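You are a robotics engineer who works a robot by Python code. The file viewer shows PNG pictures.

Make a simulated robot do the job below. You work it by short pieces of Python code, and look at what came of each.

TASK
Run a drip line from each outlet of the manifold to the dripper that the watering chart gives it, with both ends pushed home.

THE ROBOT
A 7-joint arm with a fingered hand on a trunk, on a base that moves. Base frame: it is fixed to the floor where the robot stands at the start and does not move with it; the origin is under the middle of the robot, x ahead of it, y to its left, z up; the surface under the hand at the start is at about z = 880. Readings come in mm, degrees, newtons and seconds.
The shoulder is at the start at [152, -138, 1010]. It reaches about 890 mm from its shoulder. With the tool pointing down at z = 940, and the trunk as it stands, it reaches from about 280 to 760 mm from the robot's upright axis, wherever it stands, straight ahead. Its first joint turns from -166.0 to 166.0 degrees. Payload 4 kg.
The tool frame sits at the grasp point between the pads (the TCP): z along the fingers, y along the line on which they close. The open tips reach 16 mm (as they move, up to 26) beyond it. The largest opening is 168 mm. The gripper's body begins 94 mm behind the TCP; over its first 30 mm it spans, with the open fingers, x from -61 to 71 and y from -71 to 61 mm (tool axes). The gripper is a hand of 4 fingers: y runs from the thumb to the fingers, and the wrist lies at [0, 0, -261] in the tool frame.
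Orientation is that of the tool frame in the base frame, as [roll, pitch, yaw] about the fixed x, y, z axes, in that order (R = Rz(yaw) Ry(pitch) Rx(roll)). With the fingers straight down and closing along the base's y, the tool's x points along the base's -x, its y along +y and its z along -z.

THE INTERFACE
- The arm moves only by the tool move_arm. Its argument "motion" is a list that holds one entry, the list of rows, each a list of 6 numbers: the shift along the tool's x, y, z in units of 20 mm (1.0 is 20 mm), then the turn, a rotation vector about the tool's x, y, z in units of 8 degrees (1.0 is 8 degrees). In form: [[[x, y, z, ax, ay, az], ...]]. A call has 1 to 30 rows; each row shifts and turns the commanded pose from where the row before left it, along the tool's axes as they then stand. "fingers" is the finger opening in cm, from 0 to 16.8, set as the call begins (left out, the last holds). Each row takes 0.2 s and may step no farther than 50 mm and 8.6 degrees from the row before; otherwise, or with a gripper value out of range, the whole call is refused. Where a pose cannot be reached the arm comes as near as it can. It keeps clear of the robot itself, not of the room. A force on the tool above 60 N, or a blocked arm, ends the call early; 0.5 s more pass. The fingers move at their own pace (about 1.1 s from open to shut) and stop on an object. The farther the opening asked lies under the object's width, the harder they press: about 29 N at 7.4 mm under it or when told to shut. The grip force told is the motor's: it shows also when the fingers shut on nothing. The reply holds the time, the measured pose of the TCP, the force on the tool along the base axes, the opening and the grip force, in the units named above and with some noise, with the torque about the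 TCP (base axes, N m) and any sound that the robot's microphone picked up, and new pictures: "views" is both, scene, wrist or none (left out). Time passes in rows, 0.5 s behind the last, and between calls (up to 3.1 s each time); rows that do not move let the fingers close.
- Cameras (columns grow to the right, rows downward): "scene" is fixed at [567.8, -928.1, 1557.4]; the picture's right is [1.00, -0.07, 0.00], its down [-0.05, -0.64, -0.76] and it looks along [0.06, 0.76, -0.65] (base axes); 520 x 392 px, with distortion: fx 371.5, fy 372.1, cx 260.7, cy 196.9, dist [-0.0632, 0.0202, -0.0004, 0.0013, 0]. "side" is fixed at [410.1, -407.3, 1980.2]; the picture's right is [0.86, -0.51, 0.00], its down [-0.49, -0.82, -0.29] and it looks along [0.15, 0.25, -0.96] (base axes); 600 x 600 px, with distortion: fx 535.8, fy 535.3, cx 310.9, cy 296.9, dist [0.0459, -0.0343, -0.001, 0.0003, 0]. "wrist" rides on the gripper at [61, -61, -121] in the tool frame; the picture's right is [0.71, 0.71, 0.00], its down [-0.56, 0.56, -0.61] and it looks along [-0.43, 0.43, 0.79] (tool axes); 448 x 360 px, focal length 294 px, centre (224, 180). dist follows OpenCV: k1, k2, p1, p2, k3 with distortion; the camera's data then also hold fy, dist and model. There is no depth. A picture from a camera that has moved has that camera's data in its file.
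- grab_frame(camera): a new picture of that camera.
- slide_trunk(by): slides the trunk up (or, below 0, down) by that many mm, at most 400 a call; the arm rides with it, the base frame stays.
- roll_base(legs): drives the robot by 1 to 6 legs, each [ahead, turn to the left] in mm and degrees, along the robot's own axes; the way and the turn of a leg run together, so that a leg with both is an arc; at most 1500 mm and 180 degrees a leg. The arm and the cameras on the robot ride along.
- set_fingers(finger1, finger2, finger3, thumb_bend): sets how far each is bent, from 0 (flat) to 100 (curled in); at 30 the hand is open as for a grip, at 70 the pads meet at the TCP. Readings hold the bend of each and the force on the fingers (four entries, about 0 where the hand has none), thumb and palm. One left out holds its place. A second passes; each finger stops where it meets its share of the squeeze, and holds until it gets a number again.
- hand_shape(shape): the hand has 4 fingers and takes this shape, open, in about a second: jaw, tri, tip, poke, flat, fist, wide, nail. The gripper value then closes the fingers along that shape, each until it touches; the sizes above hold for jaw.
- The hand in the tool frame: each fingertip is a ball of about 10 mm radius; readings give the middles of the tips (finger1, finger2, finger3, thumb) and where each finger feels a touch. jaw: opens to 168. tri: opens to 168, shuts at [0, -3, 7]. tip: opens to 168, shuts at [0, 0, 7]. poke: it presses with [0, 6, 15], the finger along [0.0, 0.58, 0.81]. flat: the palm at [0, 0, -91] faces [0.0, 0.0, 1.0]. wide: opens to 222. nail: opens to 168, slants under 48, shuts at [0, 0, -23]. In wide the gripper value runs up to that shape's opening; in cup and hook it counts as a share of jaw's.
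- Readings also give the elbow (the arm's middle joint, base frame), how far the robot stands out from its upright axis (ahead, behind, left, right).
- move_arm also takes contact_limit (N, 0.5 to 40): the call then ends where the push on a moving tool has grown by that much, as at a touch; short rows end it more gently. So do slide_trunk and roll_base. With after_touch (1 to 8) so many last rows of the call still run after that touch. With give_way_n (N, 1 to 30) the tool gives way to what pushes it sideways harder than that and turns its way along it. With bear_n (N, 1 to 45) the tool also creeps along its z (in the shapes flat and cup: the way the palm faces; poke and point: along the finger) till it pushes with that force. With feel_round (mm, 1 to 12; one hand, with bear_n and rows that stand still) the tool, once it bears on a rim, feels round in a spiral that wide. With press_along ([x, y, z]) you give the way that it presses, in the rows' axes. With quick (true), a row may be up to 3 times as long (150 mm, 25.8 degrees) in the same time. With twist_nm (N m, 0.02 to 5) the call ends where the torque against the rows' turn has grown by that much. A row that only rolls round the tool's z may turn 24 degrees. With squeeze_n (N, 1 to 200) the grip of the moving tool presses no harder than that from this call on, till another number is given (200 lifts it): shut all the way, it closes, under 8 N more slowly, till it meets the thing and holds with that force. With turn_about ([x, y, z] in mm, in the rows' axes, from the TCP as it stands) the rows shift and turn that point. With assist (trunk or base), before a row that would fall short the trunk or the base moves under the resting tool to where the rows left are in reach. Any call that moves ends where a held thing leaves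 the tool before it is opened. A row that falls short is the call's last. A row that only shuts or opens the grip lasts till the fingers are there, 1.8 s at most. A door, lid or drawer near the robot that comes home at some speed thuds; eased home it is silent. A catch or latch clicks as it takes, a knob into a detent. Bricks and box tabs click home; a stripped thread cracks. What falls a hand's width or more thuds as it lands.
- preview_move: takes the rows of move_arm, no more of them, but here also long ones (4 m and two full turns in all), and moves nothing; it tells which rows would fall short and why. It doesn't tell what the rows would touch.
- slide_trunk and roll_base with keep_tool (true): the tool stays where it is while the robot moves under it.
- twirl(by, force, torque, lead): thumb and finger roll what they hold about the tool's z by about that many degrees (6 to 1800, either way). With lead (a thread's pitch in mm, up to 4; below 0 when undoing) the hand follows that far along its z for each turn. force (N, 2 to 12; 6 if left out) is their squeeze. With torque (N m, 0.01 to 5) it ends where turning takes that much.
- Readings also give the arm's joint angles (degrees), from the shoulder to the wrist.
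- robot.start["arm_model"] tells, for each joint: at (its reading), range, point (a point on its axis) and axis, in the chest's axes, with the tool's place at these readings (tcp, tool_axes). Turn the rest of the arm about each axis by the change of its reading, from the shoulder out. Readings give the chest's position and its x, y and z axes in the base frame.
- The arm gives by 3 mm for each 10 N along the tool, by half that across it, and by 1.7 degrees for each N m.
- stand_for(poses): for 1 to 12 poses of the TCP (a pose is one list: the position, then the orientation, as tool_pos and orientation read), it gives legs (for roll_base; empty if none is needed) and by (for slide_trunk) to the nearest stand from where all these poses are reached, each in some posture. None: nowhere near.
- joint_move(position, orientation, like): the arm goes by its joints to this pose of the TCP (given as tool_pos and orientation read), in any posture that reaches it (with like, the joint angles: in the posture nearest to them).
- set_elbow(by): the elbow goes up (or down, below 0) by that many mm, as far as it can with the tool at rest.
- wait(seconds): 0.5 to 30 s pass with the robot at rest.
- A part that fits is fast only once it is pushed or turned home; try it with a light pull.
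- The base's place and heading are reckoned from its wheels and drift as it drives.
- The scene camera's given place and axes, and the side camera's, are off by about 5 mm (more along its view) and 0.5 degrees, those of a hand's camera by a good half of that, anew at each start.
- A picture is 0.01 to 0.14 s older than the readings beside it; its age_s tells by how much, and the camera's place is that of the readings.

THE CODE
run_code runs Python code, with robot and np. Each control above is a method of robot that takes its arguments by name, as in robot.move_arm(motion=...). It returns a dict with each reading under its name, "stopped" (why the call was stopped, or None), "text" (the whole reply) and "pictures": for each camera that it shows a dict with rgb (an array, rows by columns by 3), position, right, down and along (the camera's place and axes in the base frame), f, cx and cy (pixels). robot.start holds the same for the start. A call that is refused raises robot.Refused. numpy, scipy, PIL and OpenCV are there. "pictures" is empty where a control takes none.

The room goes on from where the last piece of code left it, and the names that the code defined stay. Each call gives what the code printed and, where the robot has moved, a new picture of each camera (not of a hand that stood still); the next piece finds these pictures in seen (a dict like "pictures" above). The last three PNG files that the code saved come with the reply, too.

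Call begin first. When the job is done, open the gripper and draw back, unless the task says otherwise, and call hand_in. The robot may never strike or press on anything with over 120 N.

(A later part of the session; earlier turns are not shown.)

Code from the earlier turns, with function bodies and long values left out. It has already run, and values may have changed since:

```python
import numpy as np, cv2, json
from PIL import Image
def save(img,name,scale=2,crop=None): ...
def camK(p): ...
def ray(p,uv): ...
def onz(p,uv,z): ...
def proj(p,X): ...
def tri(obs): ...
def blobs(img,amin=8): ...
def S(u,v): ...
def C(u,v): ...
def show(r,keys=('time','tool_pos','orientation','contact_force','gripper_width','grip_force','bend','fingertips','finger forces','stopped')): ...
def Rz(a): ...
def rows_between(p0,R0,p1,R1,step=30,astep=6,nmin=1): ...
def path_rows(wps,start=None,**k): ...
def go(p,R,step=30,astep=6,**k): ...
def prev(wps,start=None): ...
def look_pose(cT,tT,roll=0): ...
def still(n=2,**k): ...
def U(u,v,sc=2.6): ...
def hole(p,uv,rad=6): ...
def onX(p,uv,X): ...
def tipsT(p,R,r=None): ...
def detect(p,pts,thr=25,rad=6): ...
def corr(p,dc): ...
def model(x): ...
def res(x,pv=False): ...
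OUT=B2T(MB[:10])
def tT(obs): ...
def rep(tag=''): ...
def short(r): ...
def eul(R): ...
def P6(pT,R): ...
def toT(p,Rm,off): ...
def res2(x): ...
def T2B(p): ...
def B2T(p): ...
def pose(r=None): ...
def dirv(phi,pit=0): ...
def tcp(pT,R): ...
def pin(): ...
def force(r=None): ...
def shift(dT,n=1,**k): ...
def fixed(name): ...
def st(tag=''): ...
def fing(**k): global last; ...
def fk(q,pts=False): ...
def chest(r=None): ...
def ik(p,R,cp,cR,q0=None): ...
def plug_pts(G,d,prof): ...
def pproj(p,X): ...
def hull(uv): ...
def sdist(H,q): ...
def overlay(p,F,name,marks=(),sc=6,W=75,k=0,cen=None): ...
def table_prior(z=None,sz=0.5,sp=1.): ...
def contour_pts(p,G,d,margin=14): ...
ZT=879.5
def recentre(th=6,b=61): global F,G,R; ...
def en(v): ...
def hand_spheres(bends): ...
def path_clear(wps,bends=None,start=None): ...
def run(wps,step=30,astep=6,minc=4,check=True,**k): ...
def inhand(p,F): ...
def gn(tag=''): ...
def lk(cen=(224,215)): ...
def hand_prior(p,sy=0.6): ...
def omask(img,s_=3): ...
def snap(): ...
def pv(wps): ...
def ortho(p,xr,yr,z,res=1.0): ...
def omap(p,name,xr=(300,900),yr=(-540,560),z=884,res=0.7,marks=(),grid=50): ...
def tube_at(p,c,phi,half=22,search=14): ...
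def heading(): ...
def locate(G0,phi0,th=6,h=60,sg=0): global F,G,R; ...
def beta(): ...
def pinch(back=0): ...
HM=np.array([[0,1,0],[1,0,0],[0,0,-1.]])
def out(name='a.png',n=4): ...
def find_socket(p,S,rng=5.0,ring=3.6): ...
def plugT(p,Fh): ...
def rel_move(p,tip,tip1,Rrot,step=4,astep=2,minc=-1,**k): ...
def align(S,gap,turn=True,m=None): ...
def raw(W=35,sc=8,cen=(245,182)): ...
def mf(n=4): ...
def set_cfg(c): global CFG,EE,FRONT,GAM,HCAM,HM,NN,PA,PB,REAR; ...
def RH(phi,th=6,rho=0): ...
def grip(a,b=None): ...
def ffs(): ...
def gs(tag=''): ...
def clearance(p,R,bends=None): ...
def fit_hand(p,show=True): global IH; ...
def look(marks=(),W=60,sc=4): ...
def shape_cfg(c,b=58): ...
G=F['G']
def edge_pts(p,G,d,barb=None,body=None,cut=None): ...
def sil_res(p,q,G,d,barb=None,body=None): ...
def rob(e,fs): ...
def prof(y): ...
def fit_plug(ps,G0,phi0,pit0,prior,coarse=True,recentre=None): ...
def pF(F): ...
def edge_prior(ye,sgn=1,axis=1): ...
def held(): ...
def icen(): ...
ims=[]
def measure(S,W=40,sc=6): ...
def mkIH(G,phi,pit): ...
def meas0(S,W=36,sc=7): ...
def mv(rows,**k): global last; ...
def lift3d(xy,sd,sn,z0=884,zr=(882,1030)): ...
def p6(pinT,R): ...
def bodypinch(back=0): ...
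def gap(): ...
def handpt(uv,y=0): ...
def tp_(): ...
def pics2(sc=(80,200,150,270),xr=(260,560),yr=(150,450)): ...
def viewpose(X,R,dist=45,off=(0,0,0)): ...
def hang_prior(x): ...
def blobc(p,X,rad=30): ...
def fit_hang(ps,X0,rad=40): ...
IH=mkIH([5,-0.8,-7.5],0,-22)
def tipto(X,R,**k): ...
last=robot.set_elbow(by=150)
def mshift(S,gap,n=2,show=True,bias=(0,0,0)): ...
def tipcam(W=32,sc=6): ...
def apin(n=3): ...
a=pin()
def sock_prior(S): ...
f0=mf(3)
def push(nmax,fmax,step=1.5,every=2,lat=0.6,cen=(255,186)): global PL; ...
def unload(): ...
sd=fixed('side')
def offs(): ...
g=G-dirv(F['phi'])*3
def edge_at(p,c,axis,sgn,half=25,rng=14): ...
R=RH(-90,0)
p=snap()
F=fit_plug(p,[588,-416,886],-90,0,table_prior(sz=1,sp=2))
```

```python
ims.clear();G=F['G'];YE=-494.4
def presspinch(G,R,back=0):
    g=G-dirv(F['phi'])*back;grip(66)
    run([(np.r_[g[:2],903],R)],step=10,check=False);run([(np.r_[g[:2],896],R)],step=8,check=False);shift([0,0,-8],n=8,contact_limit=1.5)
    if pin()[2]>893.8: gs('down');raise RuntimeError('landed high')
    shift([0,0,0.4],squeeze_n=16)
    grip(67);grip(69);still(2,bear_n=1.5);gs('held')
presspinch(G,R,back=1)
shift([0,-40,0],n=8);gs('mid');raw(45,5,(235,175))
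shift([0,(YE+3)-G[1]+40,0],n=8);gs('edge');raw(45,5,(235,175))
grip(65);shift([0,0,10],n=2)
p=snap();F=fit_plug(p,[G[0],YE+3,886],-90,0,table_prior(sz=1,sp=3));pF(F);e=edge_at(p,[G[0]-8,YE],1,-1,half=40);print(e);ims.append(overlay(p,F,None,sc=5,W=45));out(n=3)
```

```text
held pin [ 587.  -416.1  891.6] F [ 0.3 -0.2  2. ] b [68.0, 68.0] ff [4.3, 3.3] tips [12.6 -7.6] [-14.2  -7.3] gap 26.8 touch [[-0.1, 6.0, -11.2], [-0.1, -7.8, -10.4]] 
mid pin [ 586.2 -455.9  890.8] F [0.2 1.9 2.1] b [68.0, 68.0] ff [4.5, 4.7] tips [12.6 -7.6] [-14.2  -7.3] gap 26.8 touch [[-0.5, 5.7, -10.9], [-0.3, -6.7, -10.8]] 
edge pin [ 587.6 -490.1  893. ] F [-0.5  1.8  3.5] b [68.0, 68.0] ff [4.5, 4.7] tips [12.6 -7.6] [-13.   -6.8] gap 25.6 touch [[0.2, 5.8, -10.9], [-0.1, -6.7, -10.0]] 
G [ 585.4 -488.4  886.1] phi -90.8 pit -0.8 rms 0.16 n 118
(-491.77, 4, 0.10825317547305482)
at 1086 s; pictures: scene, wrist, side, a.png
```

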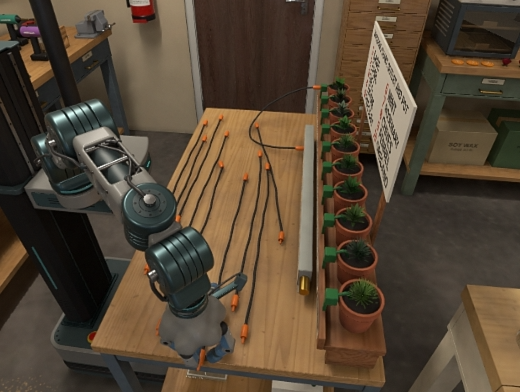

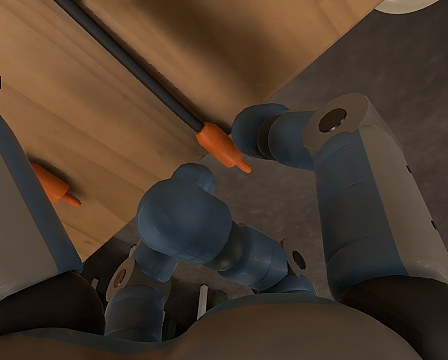

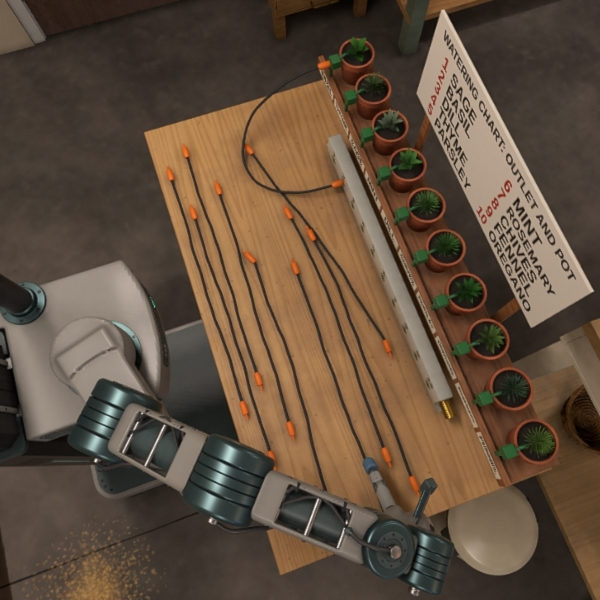

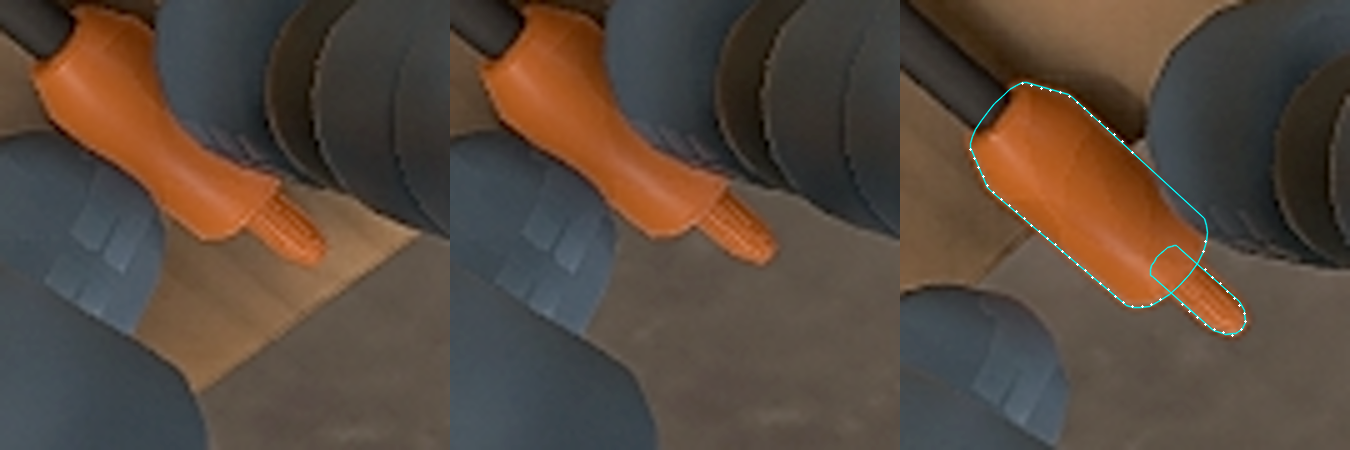

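```python
ims.clear()
def over(p=None,G0=None):
    global F
    p=p or snap();F=fit_plug(p,F['G'] if G0 is None else G0,F['phi'],F['pit'],table_prior(sz=1,sp=8),recentre=False);pF(F);ims.append(overlay(p,F,None,sc=5,W=45))
    return p
for k in range(2):
    presspinch(F['G'],R,back=5);shift([0,-3.5,0],n=2);grip(65);shift([0,-8,10],n=2)
    p=over(G0=F['G']+[0,-3,0]);e=edge_at(p,[G[0]-8,-492],1,-1,half=40);print(e)
    if F['pit']<-5: break
out(n=3)
```

```text
held pin [ 583.9 -484.2  893.3] F [-0.2  0.2  3.2] b [68.0, 67.0] ff [3.9, 4.4] tips [12.9 -8.5] [-14.   -8.2] gap 26.9 touch [[0.0, 5.5, -11.3], [-0.4, -7.2, -11.9]] 
G [ 585.1 -490.7  886.5] phi -90.6 pit 0.0 rms 0.17 n 114
(-492.37, 6, 0.09316949906249122)
held pin [ 586.8 -485.7  892.4] F [-0.  -0.1  1.7] b [68.0, 68.0] ff [4.7, 5.0] tips [12.7 -8.2] [-12.1  -8.4] gap 24.8 touch [[0.8, 7.2, -10.7], [-0.6, -7.4, -10.8]] 
STOPPED: stopped in row 2: the held thing left the tool; the commanded pose is now the measured one
G [ 584.2 -494.   886.6] phi -91.2 pit 0.1 rms 0.16 n 142
None
at 1109 s; pictures: scene, wrist, side, a.png
```

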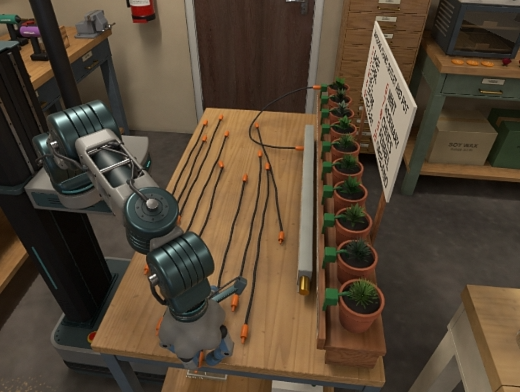

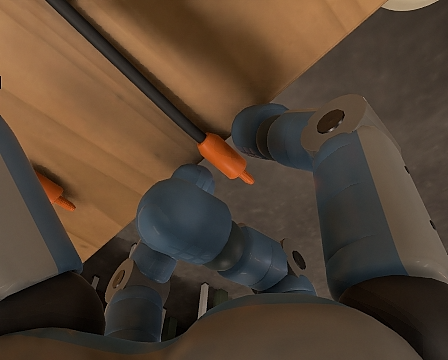

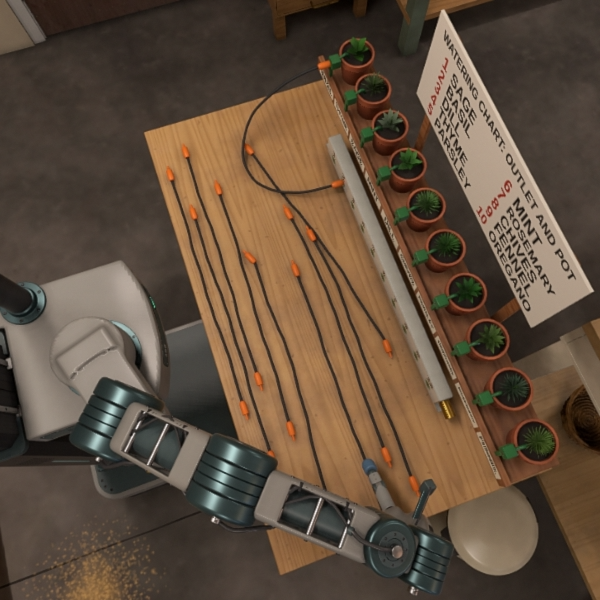

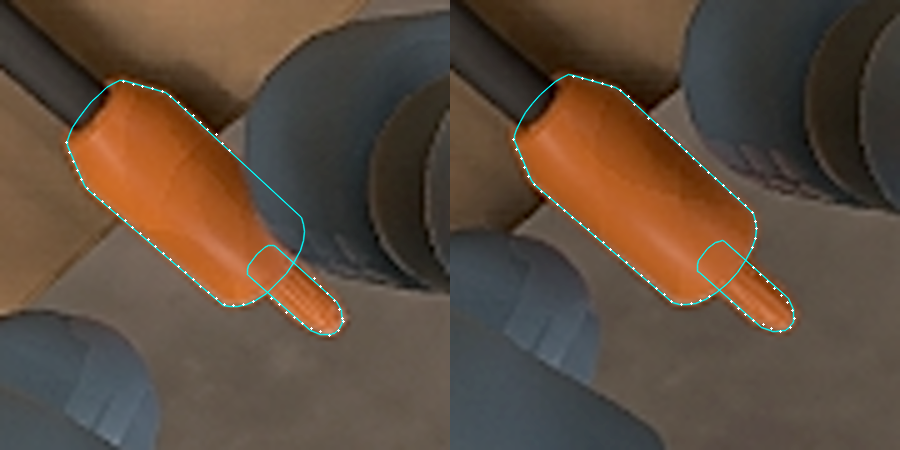

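```python
ims.clear()
def midpt(p):
    tp,Rr=p['tool'];return tp+Rr@(p['tips'][PA]+p['tips'][PB])/2
def frontpinch(fw=7.5,th=3):
    global F,R,IH
    R=RH(F['phi'],th);d=dirv(F['phi']);T_=F['G']+F['d']*fw
    grip(65);run([(T_+[0,0,12],R)],step=6,check=False,minc=-30);p=over()
    T_=F['G']+F['d']*fw;T_[2]=min(T_[2],ZT+6.3)-0.3
    shift(T_-midpt(p),n=8,contact_limit=1.5)
    if last['stopped']: gs('touch');raise RuntimeError('touched on the way down')
    still(1,squeeze_n=200);grip(67);grip(100);gs('shut');print('contact angles',offs())
    IH=mkIH([-fw,0,-6],0,-th)
frontpinch()
shift(np.array([0,-12,4]),n=4);gs('out');p,Fh=look(W=45);out(n=2)
```

```text
G [ 584.9 -494.   886.6] phi -91.3 pit -0.3 rms 0.17 n 135
shut pin [ 583.7 -500.9  885.3] F [-0.3 -0.1  0.1] b [68.0, 69.0] ff [9.9, 9.9] tips [13.2 -6.9] [-13.4  -4.9] gap 26.7 touch [[-0.1, 6.4, -3.9], [0.8, -7.3, -4.3]] 
contact angles [24, 6]
out pin [ 584.6 -512.3  888.8] F [-0.1 -0.  -0.5] b [68.0, 69.0] ff [9.4, 9.7] tips [13.2 -6.9] [-13.4  -4.9] gap 26.7 touch [[0.2, 7.4, -4.0], [0.3, -6.2, -3.8]] 
    hand: tip [19.8 -0.  -3.4] yaw -0.1 pit -0.9 above tips 2.8 rms 0.19 n 95
at 1117 s; pictures: scene, wrist, side, a.png
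```

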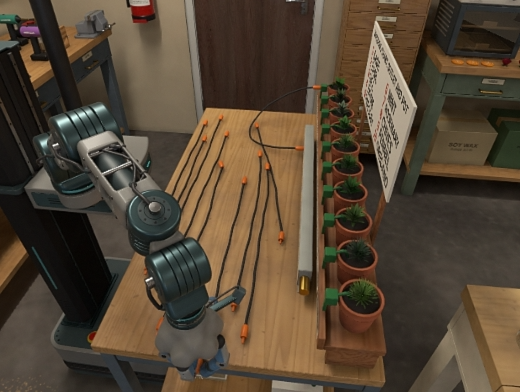

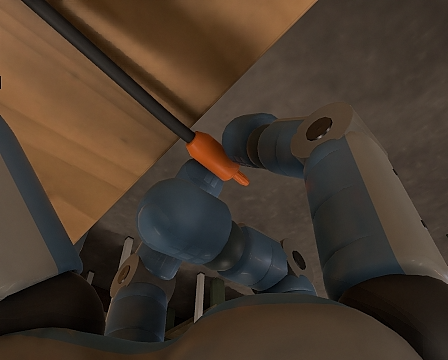

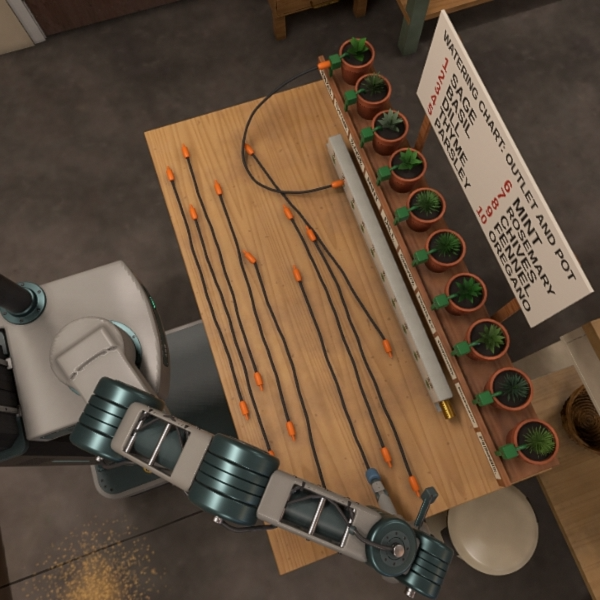

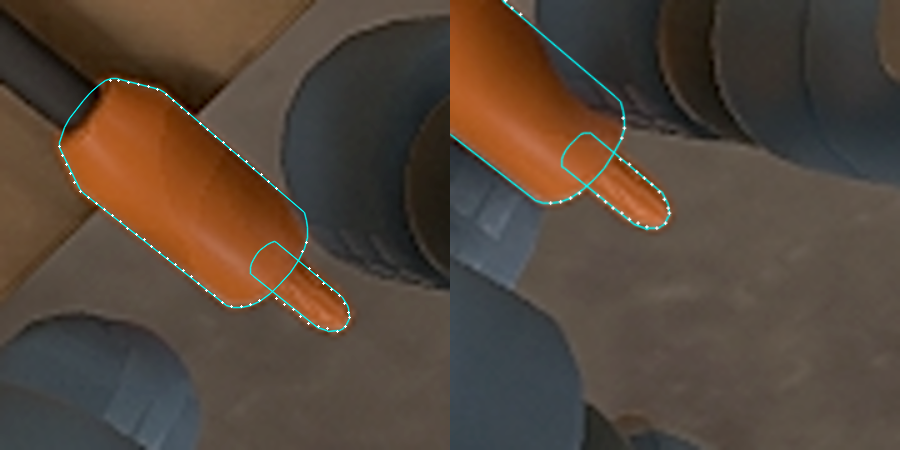

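```python
ims.clear()
shift([0,12,-3.7],n=4);gs('back');grip(66);shift([0,0,2.2]);p=over();print(F['G']-midpt(p))
grip(67);grip(100);gs('shut');print('contact angles',offs())
shift(np.array([0,-12,6]),n=4);gs('out');p,Fh=look(W=45);out(n=2)
# reach for the high carry
for wp in ([(np.array([590,-480,1000.]),RH(-80,10)),(np.array([580,-300,1200.]),RH(-40,35)),(np.array([570,-50,1400.]),RH(0,60)),(np.array([520,200,1440.]),RH(20,60)),(np.array([400,420,1440.]),RH(40,60))],):
    print(pv(wp))
```

```text
back pin [ 584.3 -500.8  884.1] F [-0.4  0.6 -0.2] b [68.0, 69.0] ff [9.5, 9.7] tips [13.2 -6.9] [-13.4  -4.9] gap 26.7 touch [[0.7, 7.3, -4.0], [0.2, -6.3, -4.4]] 
G [ 585.5 -494.1  886.4] phi -91.8 pit -0.8 rms 0.21 n 143
[-0.   6.8 -0.3]
shut pin [ 583.7 -500.9  888.3] F [ 0.1 -0.1 -0.3] b [68.0, 69.0] ff [9.4, 9.6] tips [14.6 -5.4] [-13.2  -5. ] gap 27.8 touch [[-0.7, 7.4, -7.2], [0.2, -5.9, -6.7]] 
contact angles [-14, -13]
out pin [ 582.9 -513.9  893.5] F [ 0.2  0.  -0.2] b [68.0, 69.0] ff [9.2, 9.1] tips [14.  -5.4] [-13.2  -5. ] gap 27.2 touch [[-0.1, 6.7, -6.8], [0.3, -6.1, -6.8]] 
    hand: tip [19.6  0.4 -6.6] yaw -0.2 pit -1.1 above tips -1.0 rms 0.17 n 94
('every row is in reach', (26.8, 'th', 'table'))
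at 1123 s; pictures: scene, wrist, side, a.png
```

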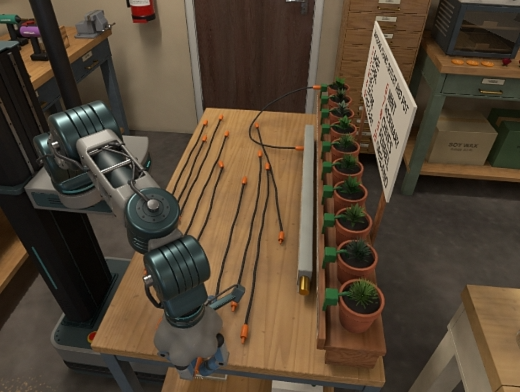

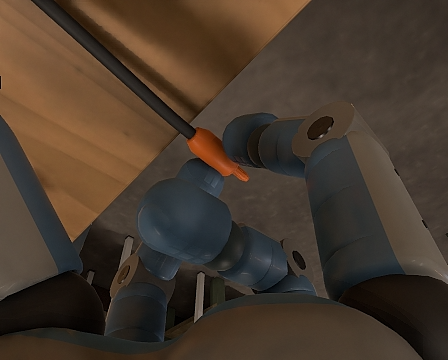

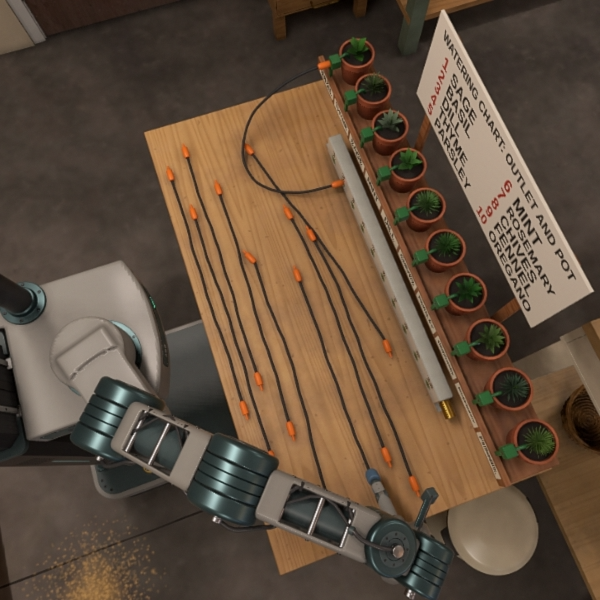

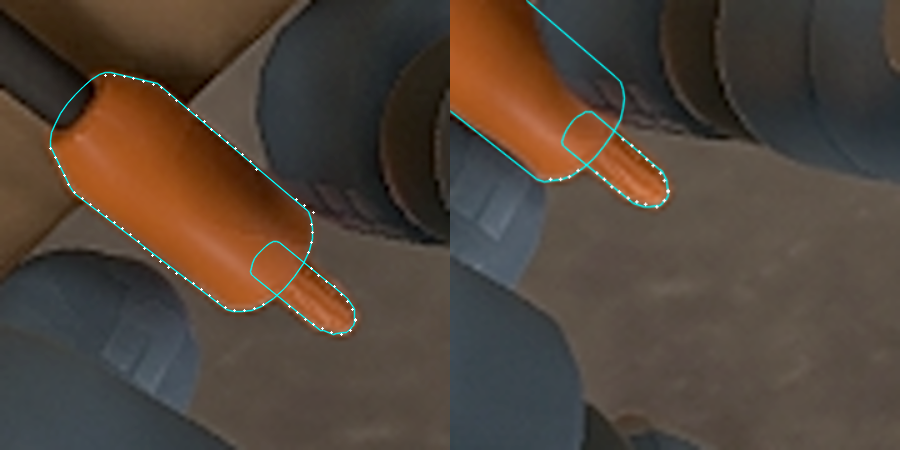

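```python
def cang(n=6):
    "mean contact offset (hand up, hand forward) from the tip centres, mm"
    v=[]
    for i in range(n):
        still(1);t=np.array(last['fingertips'])@HM.T;tc=last.get('touch') or [None]*4
        if tc[PA] and tc[PB]: v.append(((HM@np.array(tc[PA])-t[PA])+(HM@np.array(tc[PB])-t[PB]))/2)
    return np.mean(v,0)[[2,0]] if v else None
ims.clear();print('before',cang())
shift([0,12,-6],n=4);gs('back');grip(66);shift([0,0,-1.5]);p=over();print(F['G']-midpt(p))
grip(67);grip(100);gs('shut');print(cang())
shift(np.array([0,-12,6]),n=4);gs('out');print(cang());p,Fh=look(W=45);out(n=2)
```

```text
before [-1.9 -0.1]
back pin [ 584.  -501.   887.5] F [-0.1  0.1 -0.1] b [68.0, 69.0] ff [9.0, 9.0] tips [14.  -5.4] [-13.2  -5. ] gap 27.2 touch [[0.3, 6.8, -7.5], [0.7, -5.5, -7.0]] 
G [ 585.1 -495.2  886.9] phi -91.5 pit 0.4 rms 0.21 n 149
[ 0.2  7.  -0.3]
shut pin [ 582.9 -501.2  886.2] F [-0.1  0.2 -0. ] b [69.0, 68.0] ff [9.9, 9.9] tips [13. -5.] [-14.7  -4.5] gap 27.7 touch [[-1.1, 5.7, -4.3], [-0.4, -7.1, -6.5]] 
[-0.1  0.5]
out pin [ 583.8 -514.3  892.4] F [-0.  -0.3 -1. ] b [69.0, 68.0] ff [9.9, 9.8] tips [13. -5.] [-14.7  -4.5] gap 27.7 touch [[-0.5, 6.0, -4.6], [0.7, -7.1, -6.1]] 
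[-0.2  0.4]
    hand: tip [19.8 -1.  -4.4] yaw -0.3 pit -1.0 above tips 0.7 rms 0.17 n 93
at 1135 s; pictures: scene, wrist, side, a.png
```

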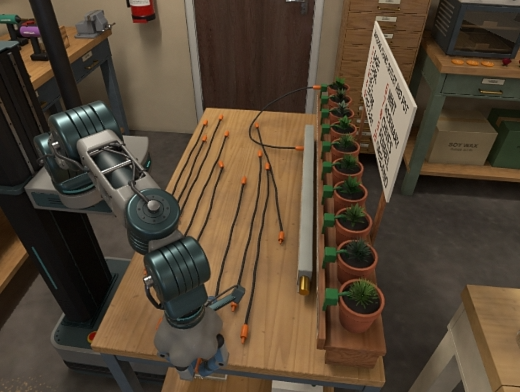

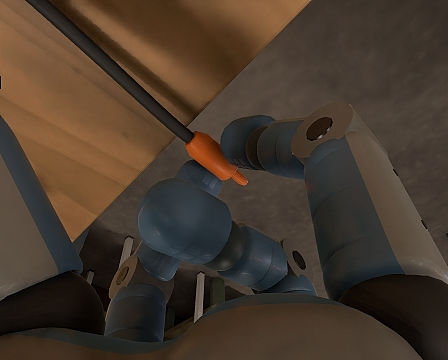

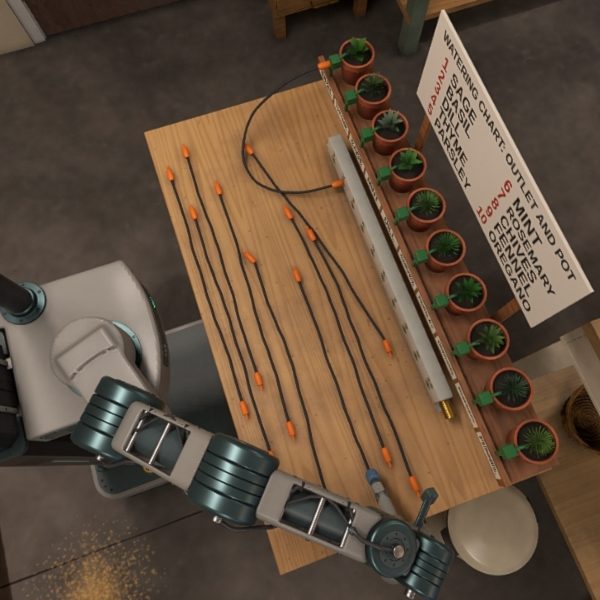

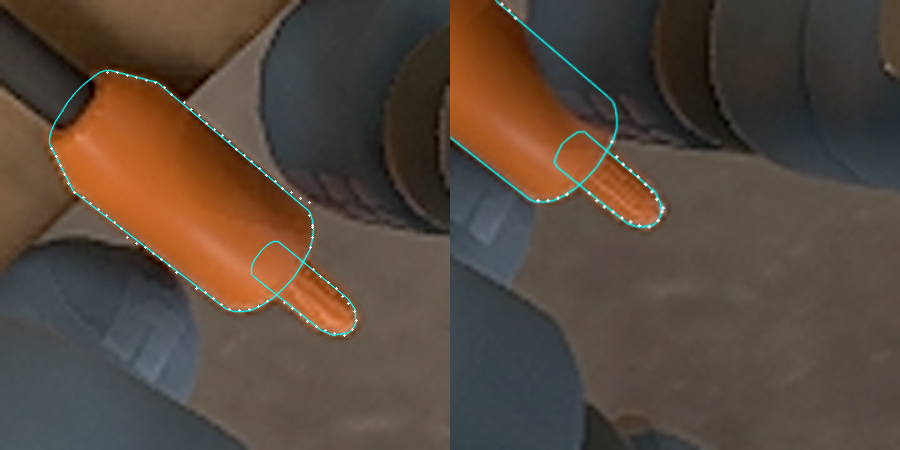

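```python
wp=[(np.array([587,-490,1000.]),RH(-80,10)),(np.array([582,-300,1200.]),RH(-45,35)),(np.array([572,-60,1400.]),RH(-10,60)),(np.array([565,20,1500.]),RH(0,68))]
wp2=[(np.array([480,230,1510.]),RH(25,68)),(np.array([310,470,1500.]),RH(45,68))]
print(pv(wp+wp2))
run(wp,step=25,astep=5);gs('high');st();print(cang(3),B2T(last['elbow']))
```

```text
('would fall short: row 19 (row 19: joint 4 at its end (1 is at the shoulder); short by 4.0 mm and 0.0 degrees; no clear posture reaches the last pose from here; it does with the tool turned by [5.0, 3.', (26.3, 'th', 'table'))
high pin [ 565.7   21.3 1497.6] F [ 0.   0.5 -0.3] b [69.0, 68.0] ff [9.8, 9.7] tips [13. -5.] [-14.7  -4.5] gap 27.7 touch [[-0.3, 5.3, -4.2], [0.0, -6.5, -4.9]] 
 pin [ 565.7   21.3 1497.6] F [ 0.   0.5 -0.3] bend [69.0, 100.0, 68.0, 0.0] ff [9.8, 0.0, 9.7, 0.1, 0.0, 0.0] j [-30, 26, -24, 49, 51, 85, -49] chest 1093.2  
[0.1 0.2] [ 231.8   76.4 1349. ]
at 1145 s; pictures: scene, wrist, side
```

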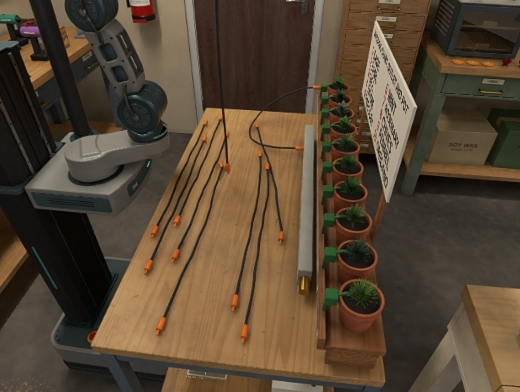

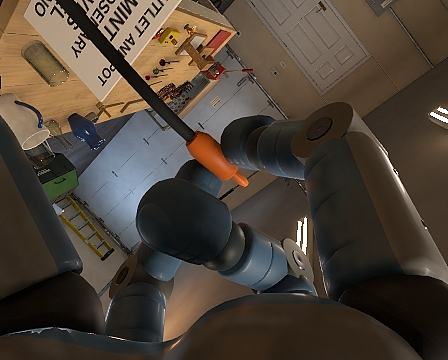

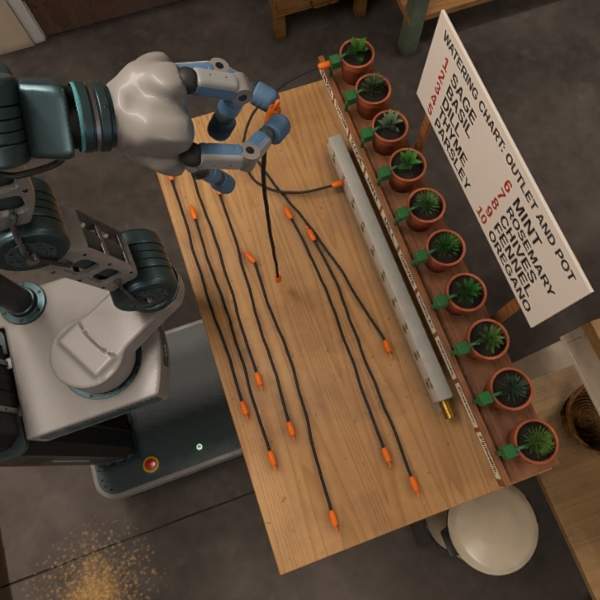

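```python
for ph,z,th in ((60,1490,70),(75,1490,70),(75,1480,80),(60,1480,80)):
    wp=[(np.array([470,230,1495.]),RH(35,th)),(np.array([315,450,z]),RH(ph,th)),(np.array([315,470,1280.]),RH(ph-10,45)),(np.array([480,400,1170.]),RH(10,20)),(np.array([620,320,1040.]),RH(-10,6)),(np.array([690,280,935.]),RH(0,3))]
    print(ph,z,th,pv(wp))
```

```text
60 1490 70 ("would fall short: row 8, 9, 10, 11, 12, 13, 14, 15, 16, 17 (row 8: the arm would meet the robot's body; short by 18.0 mm and 2.0 degrees; another posture of the arm reaches the last pose; with assist ", (44.9, 'f2', 'manifold'))
75 1490 70 ('every row is in reach', (44.9, 'f2', 'manifold'))
75 1480 80 ('would fall short: row 15 (row 15: joint 5 at its end (1 is at the shoulder); short by 3.0 mm and 1.0 degrees; another posture of the arm reaches the last pose; with assist the robot looks for a place ', (44.9, 'f2', 'manifold'))
60 1480 80 ('every row is in reach', (44.9, 'f2', 'manifold'))
at 1147 s; pictures: scene, wrist, side
```

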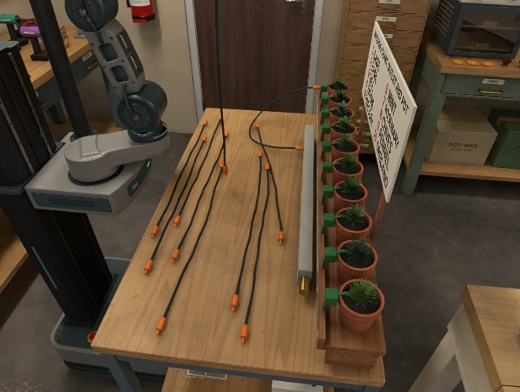

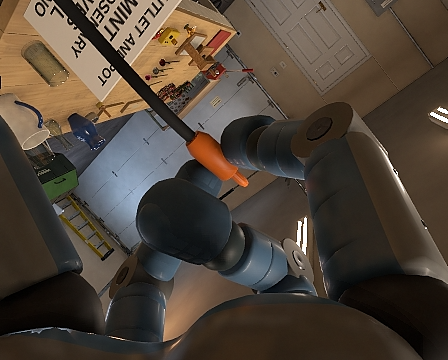

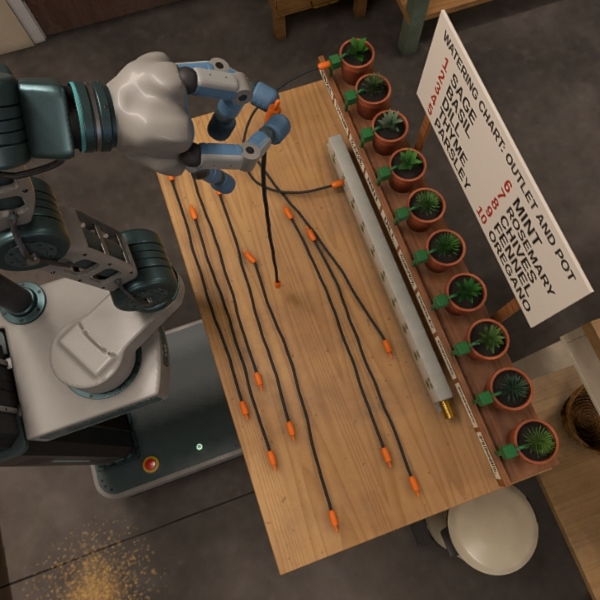

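```python
run([(np.array([470,230,1495.]),RH(35,70)),(np.array([325,470,1490.]),RH(75,70))],step=20,astep=4);still(8);gs('out')
run([(np.array([330,510,1290.]),RH(60,45))],step=20,astep=4);still(5);st();sn=fixed('scene');sd=fixed('side')
run([(np.array([490,430,1170.]),RH(5,20))],step=15,astep=4);st();sn2=fixed('scene')
Image.fromarray(np.hstack([cv2.resize(s_['rgb'][0:220,100:340],None,fx=3,fy=3,interpolation=cv2.INTER_CUBIC) for s_ in (sn,sn2)])).save('a.png')
```

```text
out pin [ 324.7  471.7 1490.7] F [ 0.1  0.2 -0.5] b [69.0, 68.0] ff [9.8, 9.8] tips [13. -5.] [-14.7  -4.5] gap 27.7 touch [[-0.4, 6.5, -4.1], [0.8, -6.9, -5.0]] 
 pin [ 329.8  508.  1290.7] F [-0.2 -0.2 -0.6] bend [69.0, 100.0, 68.0, 0.0] ff [9.9, 0.1, 10.0, 0.0, 0.0, 0.1] j [-78, -22, -16, 84, 63, 59, -29] chest 1093.0  
Traceback (most recent call last):
  File "code148", line 3, in <module>
    run([(np.array([490,430,1170.]),RH(5,20))],step=15,astep=4);st();sn2=fixed('scene')
    ~~~^^^^^^^^^^^^^^^^^^^^^^^^^^^^^^^^^^^^^^^^^^^^^^^^^^^^^^^^
  File "code33", line 46, in run
    if 'every row' not in pr['text']: raise RuntimeError(pr['text'][:400])
                                      ^^^^^^^^^^^^^^^^^^^^^^^^^^^^^^^^^^^^
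RuntimeError: would fall short: row 13, 14, 15 (row 13: joint 5 at its end (1 is at the shoulder); short by 13.0 mm and 4.0 degrees; another posture of the arm reaches the last pose; with assist the robot looks for a place from which the rows are in reach)
fingertips at the last pose, as now bent (base frame): [[565.0, 342.0, 1171.0], [522.0, 334.0, 1217.0], [562.0, 316.0, 1171.0], [439.0, 343.0, 1147.0]]
at 1161 s; pictures: scene, wrist, side
```

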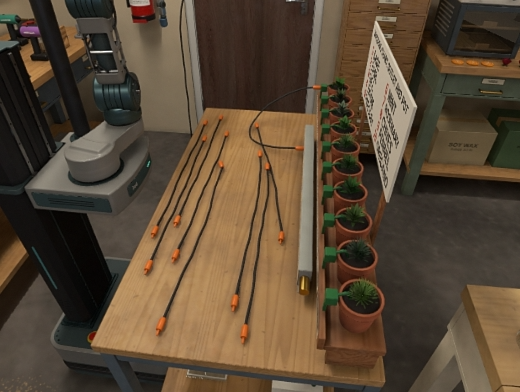

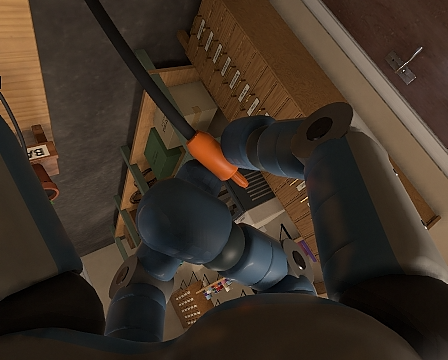

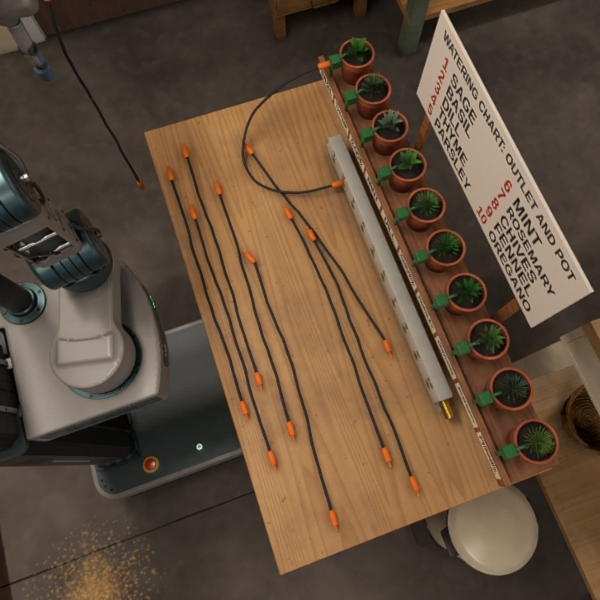

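```python
def runany(cands,**k):
    err=None
    for wp in cands:
        try: return run(wp,**k)
        except RuntimeError as e: err=e;print('   no:',str(e)[:110].replace('\n',' '))
    raise err
runany([[(np.array([370,500,1200.]),RH(55,t1)),(np.array([480,450,1140.]),RH(ph,t2))] for t1,ph,t2 in ((20,15,8),(15,30,8),(25,45,15))],step=15,astep=4);st()
sd,sn=pics2(sc=(0,220,120,340),xr=(260,760),yr=(100,600))
```

```text
no: would fall short: row 12, 14, 16 (row 12: the arm can't take that pose from this posture; short by 11.0 mm and
 pin [ 480.6  450.4 1139.3] F [-0.6 -0.6 -0.3] bend [69.0, 100.0, 69.0, 0.0] ff [9.7, 0.0, 9.8, 0.0, 0.0, 0.0] j [-104, 66, 27, 51, -11, 94, 19] chest 1093.2
at 1171 s; pictures: scene, wrist, side, a.png
```

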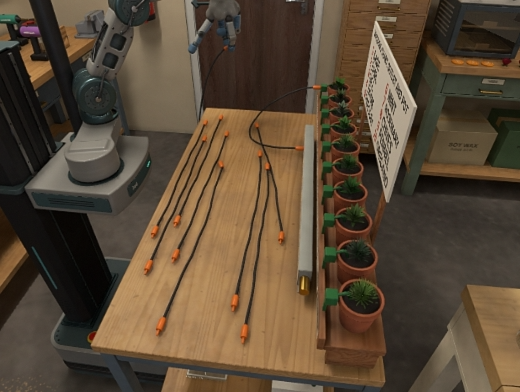

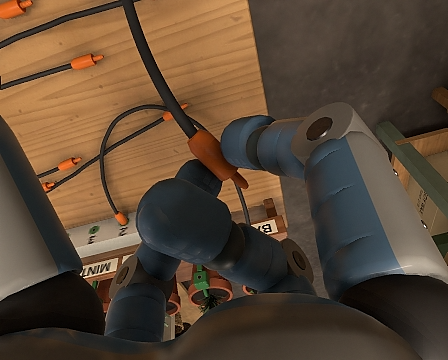

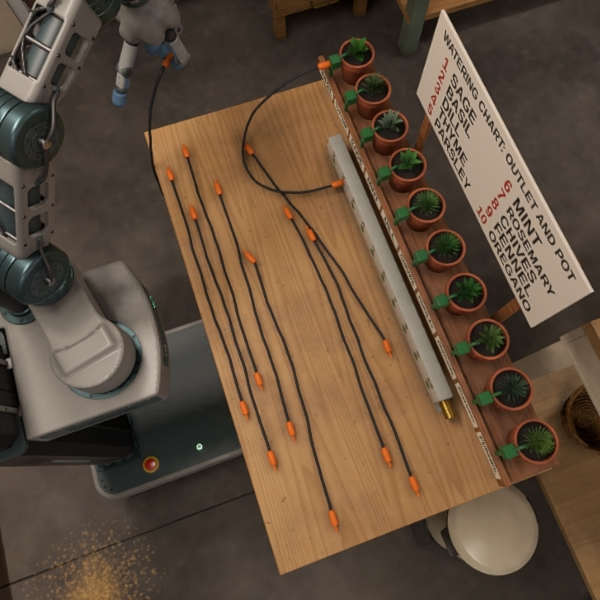

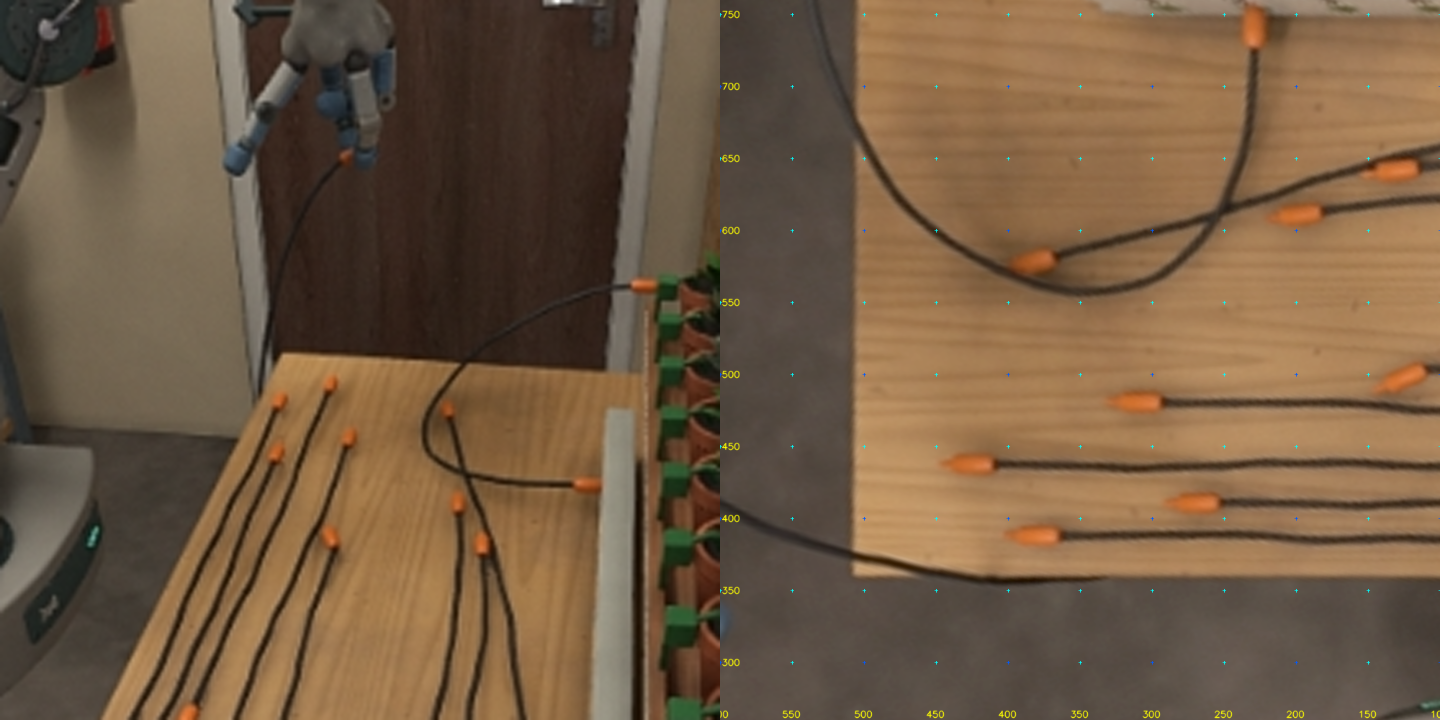

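```python
ims.clear()
runany([[(np.array([500,445,1110.]),RH(ph,t)),(np.array([590,360,1040.]),RH(-20,6)),(np.array([660,295,960.]),RH(-10,3)),(np.array([692,280,925.]),RH(0,0))] for ph,t in ((-15,8),(0,8))],step=15,astep=4);st();print(cang(3))
IH=mkIH([-7,-0.8,-6],0,12);p,Fh=look(W=45);out('b.png',n=1)
sd,sn=pics2(sc=(40,220,150,330),xr=(260,760),yr=(100,600))
```

```text
pin [691.3 279.1 925.8] F [-0.5 -0.3  0.5] bend [69.0, 100.0, 68.0, 0.0] ff [10.3, 0.1, 10.1, 0.0, 0.0, 0.0] j [-86, 78, 69, 20, -42, 90, 50] chest 1094.5  
[-0.4  0.5]
    hand: tip [20.2 -1.1 -0.5] yaw -0.7 pit 12.2 above tips -0.1 rms 0.23 n 98
at 1185 s; pictures: scene, wrist, side, b.png, a.png
```

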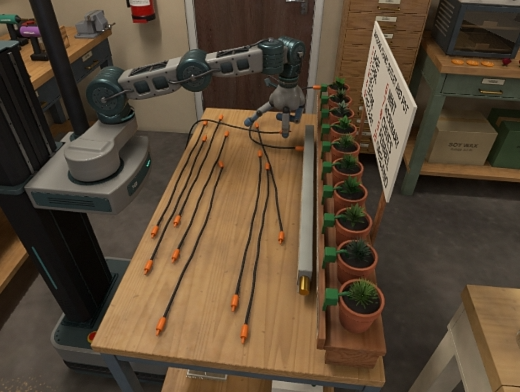

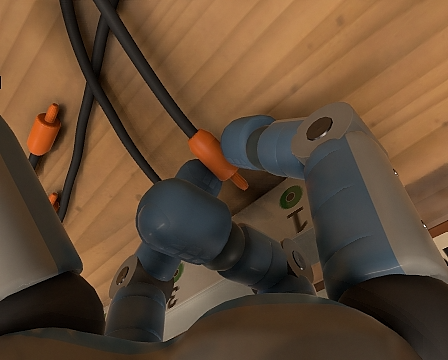

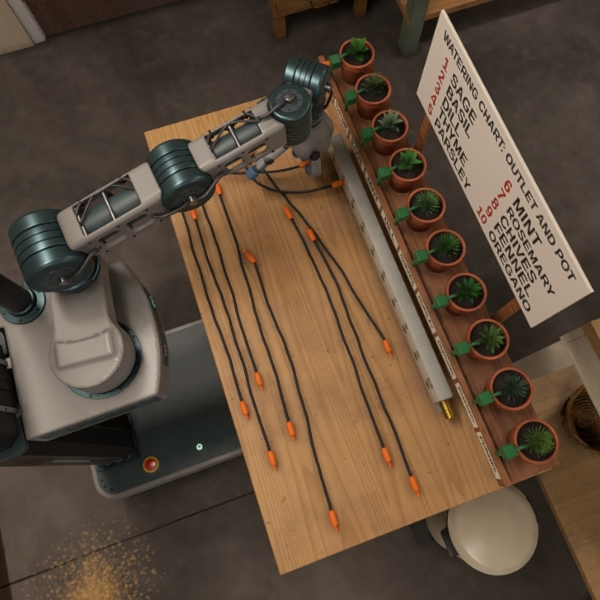

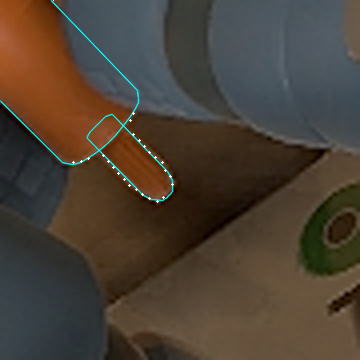

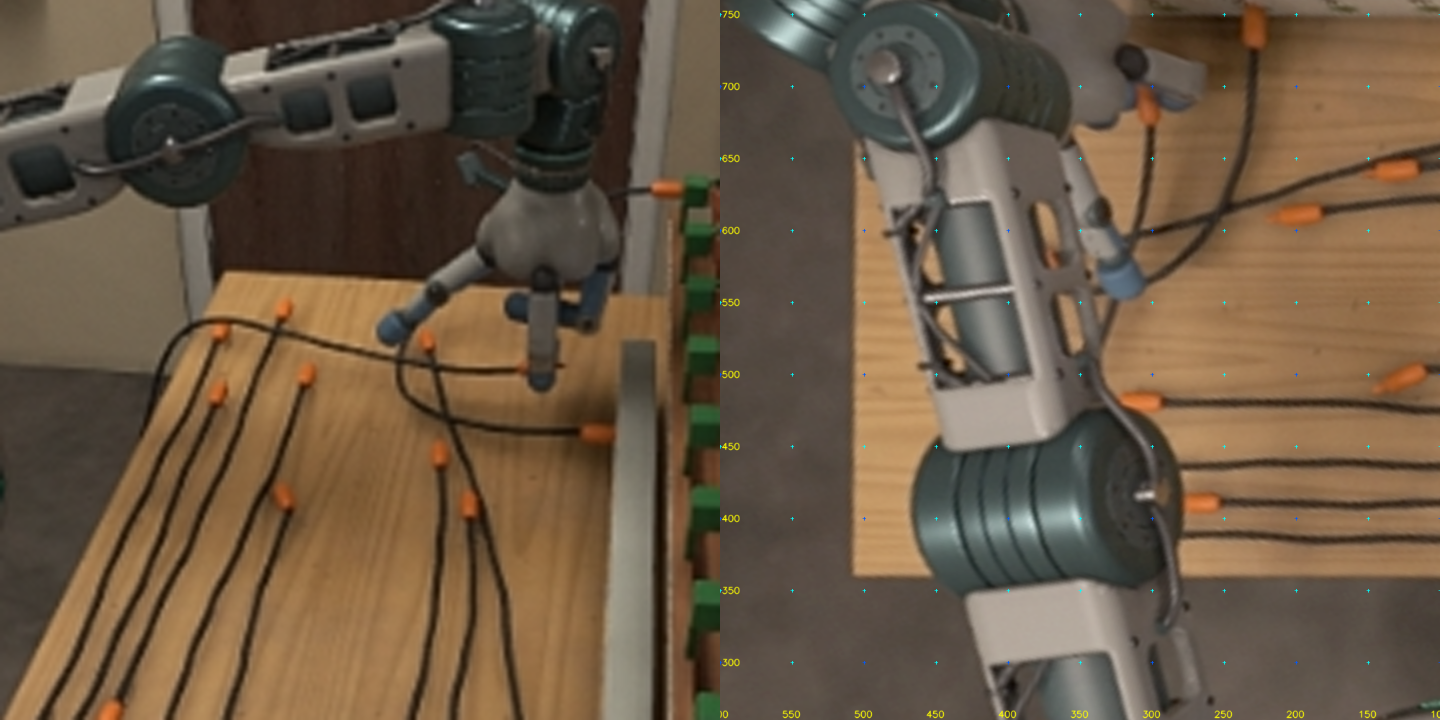

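```python
ims.clear();last=robot.set_elbow(by=150);st()
S=np.array(OUT[0],float)+[2,-1,-0.7];R=RH(0,2)
run([tipto(S+[-25,0,0],R)],step=8,minc=1);p,Fh=look(W=45)
for th in (-8,-4,0,3,6):
    print(th,[clearance(tcp(S+[x-20,0,0],RH(0,th)),RH(0,th)) for x in (3,6,8)])
mshift(S,None);out(n=2)
```

```text
pin [691.8 278.7 924.8] F [-0.4  0.4 -0.2] bend [69.0, 100.0, 68.0, 0.0] ff [10.3, 0.0, 9.9, 0.0, 0.0, 0.0] j [-86, 79, 69, 20, -42, 90, 50] chest 1094.5  
    hand: tip [20.5 -1.2 -0.9] yaw -0.5 pit 12.1 above tips -0.5 rms 0.26 n 112
-8 [(-12.5, 'f2', 'rail'), (-15.5, 'f2', 'rail'), (-17.5, 'f2', 'rail')]
-4 [(-7.2, 'f2', 'rail'), (-10.2, 'f2', 'rail'), (-12.2, 'f2', 'rail')]
0 [(-1.7, 'f2', 'rail'), (-4.7, 'f2', 'rail'), (-6.7, 'f2', 'rail')]
3 [(2.7, 'f2', 'rail'), (-0.2, 'f2', 'rail'), (-2.1, 'f2', 'rail')]
6 [(4.0, 'f1', 'manifold'), (1.0, 'f1', 'manifold'), (-1.0, 'f1', 'manifold')]
   tip-socket [-25.5  -1.    1.2] yaw -0.2 pit 13.6 S-model [ 0.   0.5 -0.7] score 29
at 1190 s; pictures: scene, wrist, side, a.png
```

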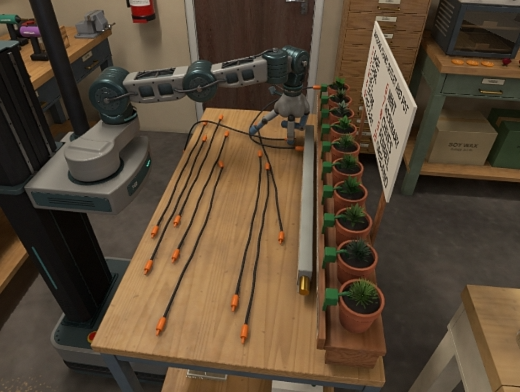

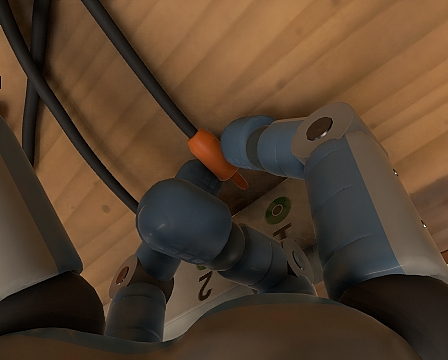

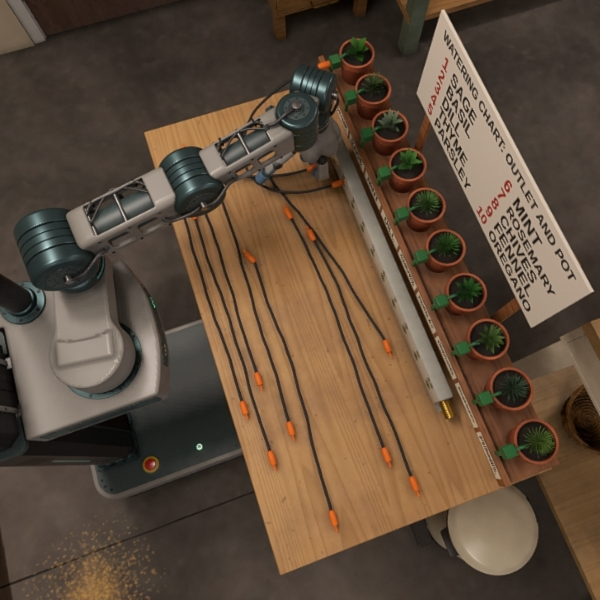

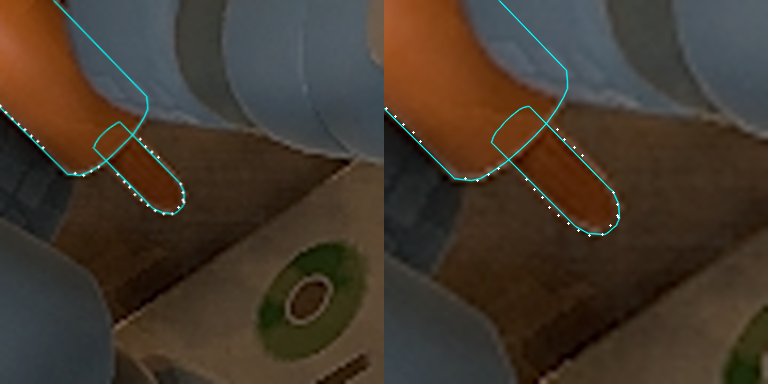

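```python
ims.clear();R=RH(0,4)
print(pv([tipto(S+[8,0,5],R)]))
run([tipto(S+[-10,0,0],R)],step=6,minc=1);p,Fh=look(W=32)
mshift(S,5);mshift(S,3,bias=np.array([0,0,-0.5]))
f0=mf(3);a=pin();shift([7,0,0.5],n=14,contact_limit=1.5);print('moved',pin()-a,'F',mf(3)-f0,last['stopped']);tipcam();out(n=4);st()
```

```text
('every row is in reach', (-1.1, 'f2', 'rail'))
Traceback (most recent call last):
  File "code152", line 3, in <module>
    run([tipto(S+[-10,0,0],R)],step=6,minc=1);p,Fh=look(W=32)
    ~~~^^^^^^^^^^^^^^^^^^^^^^^^^^^^^^^^^^^^^^
  File "code33", line 42, in run
    if c[0]<minc: raise RuntimeError('clearance %s'%(c,))
                  ^^^^^^^^^^^^^^^^^^^^^^^^^^^^^^^^^^^^^^^
RuntimeError: clearance (-0.4, 'f2', 'manifold')
at 1193 s; pictures: scene, wrist, side
```

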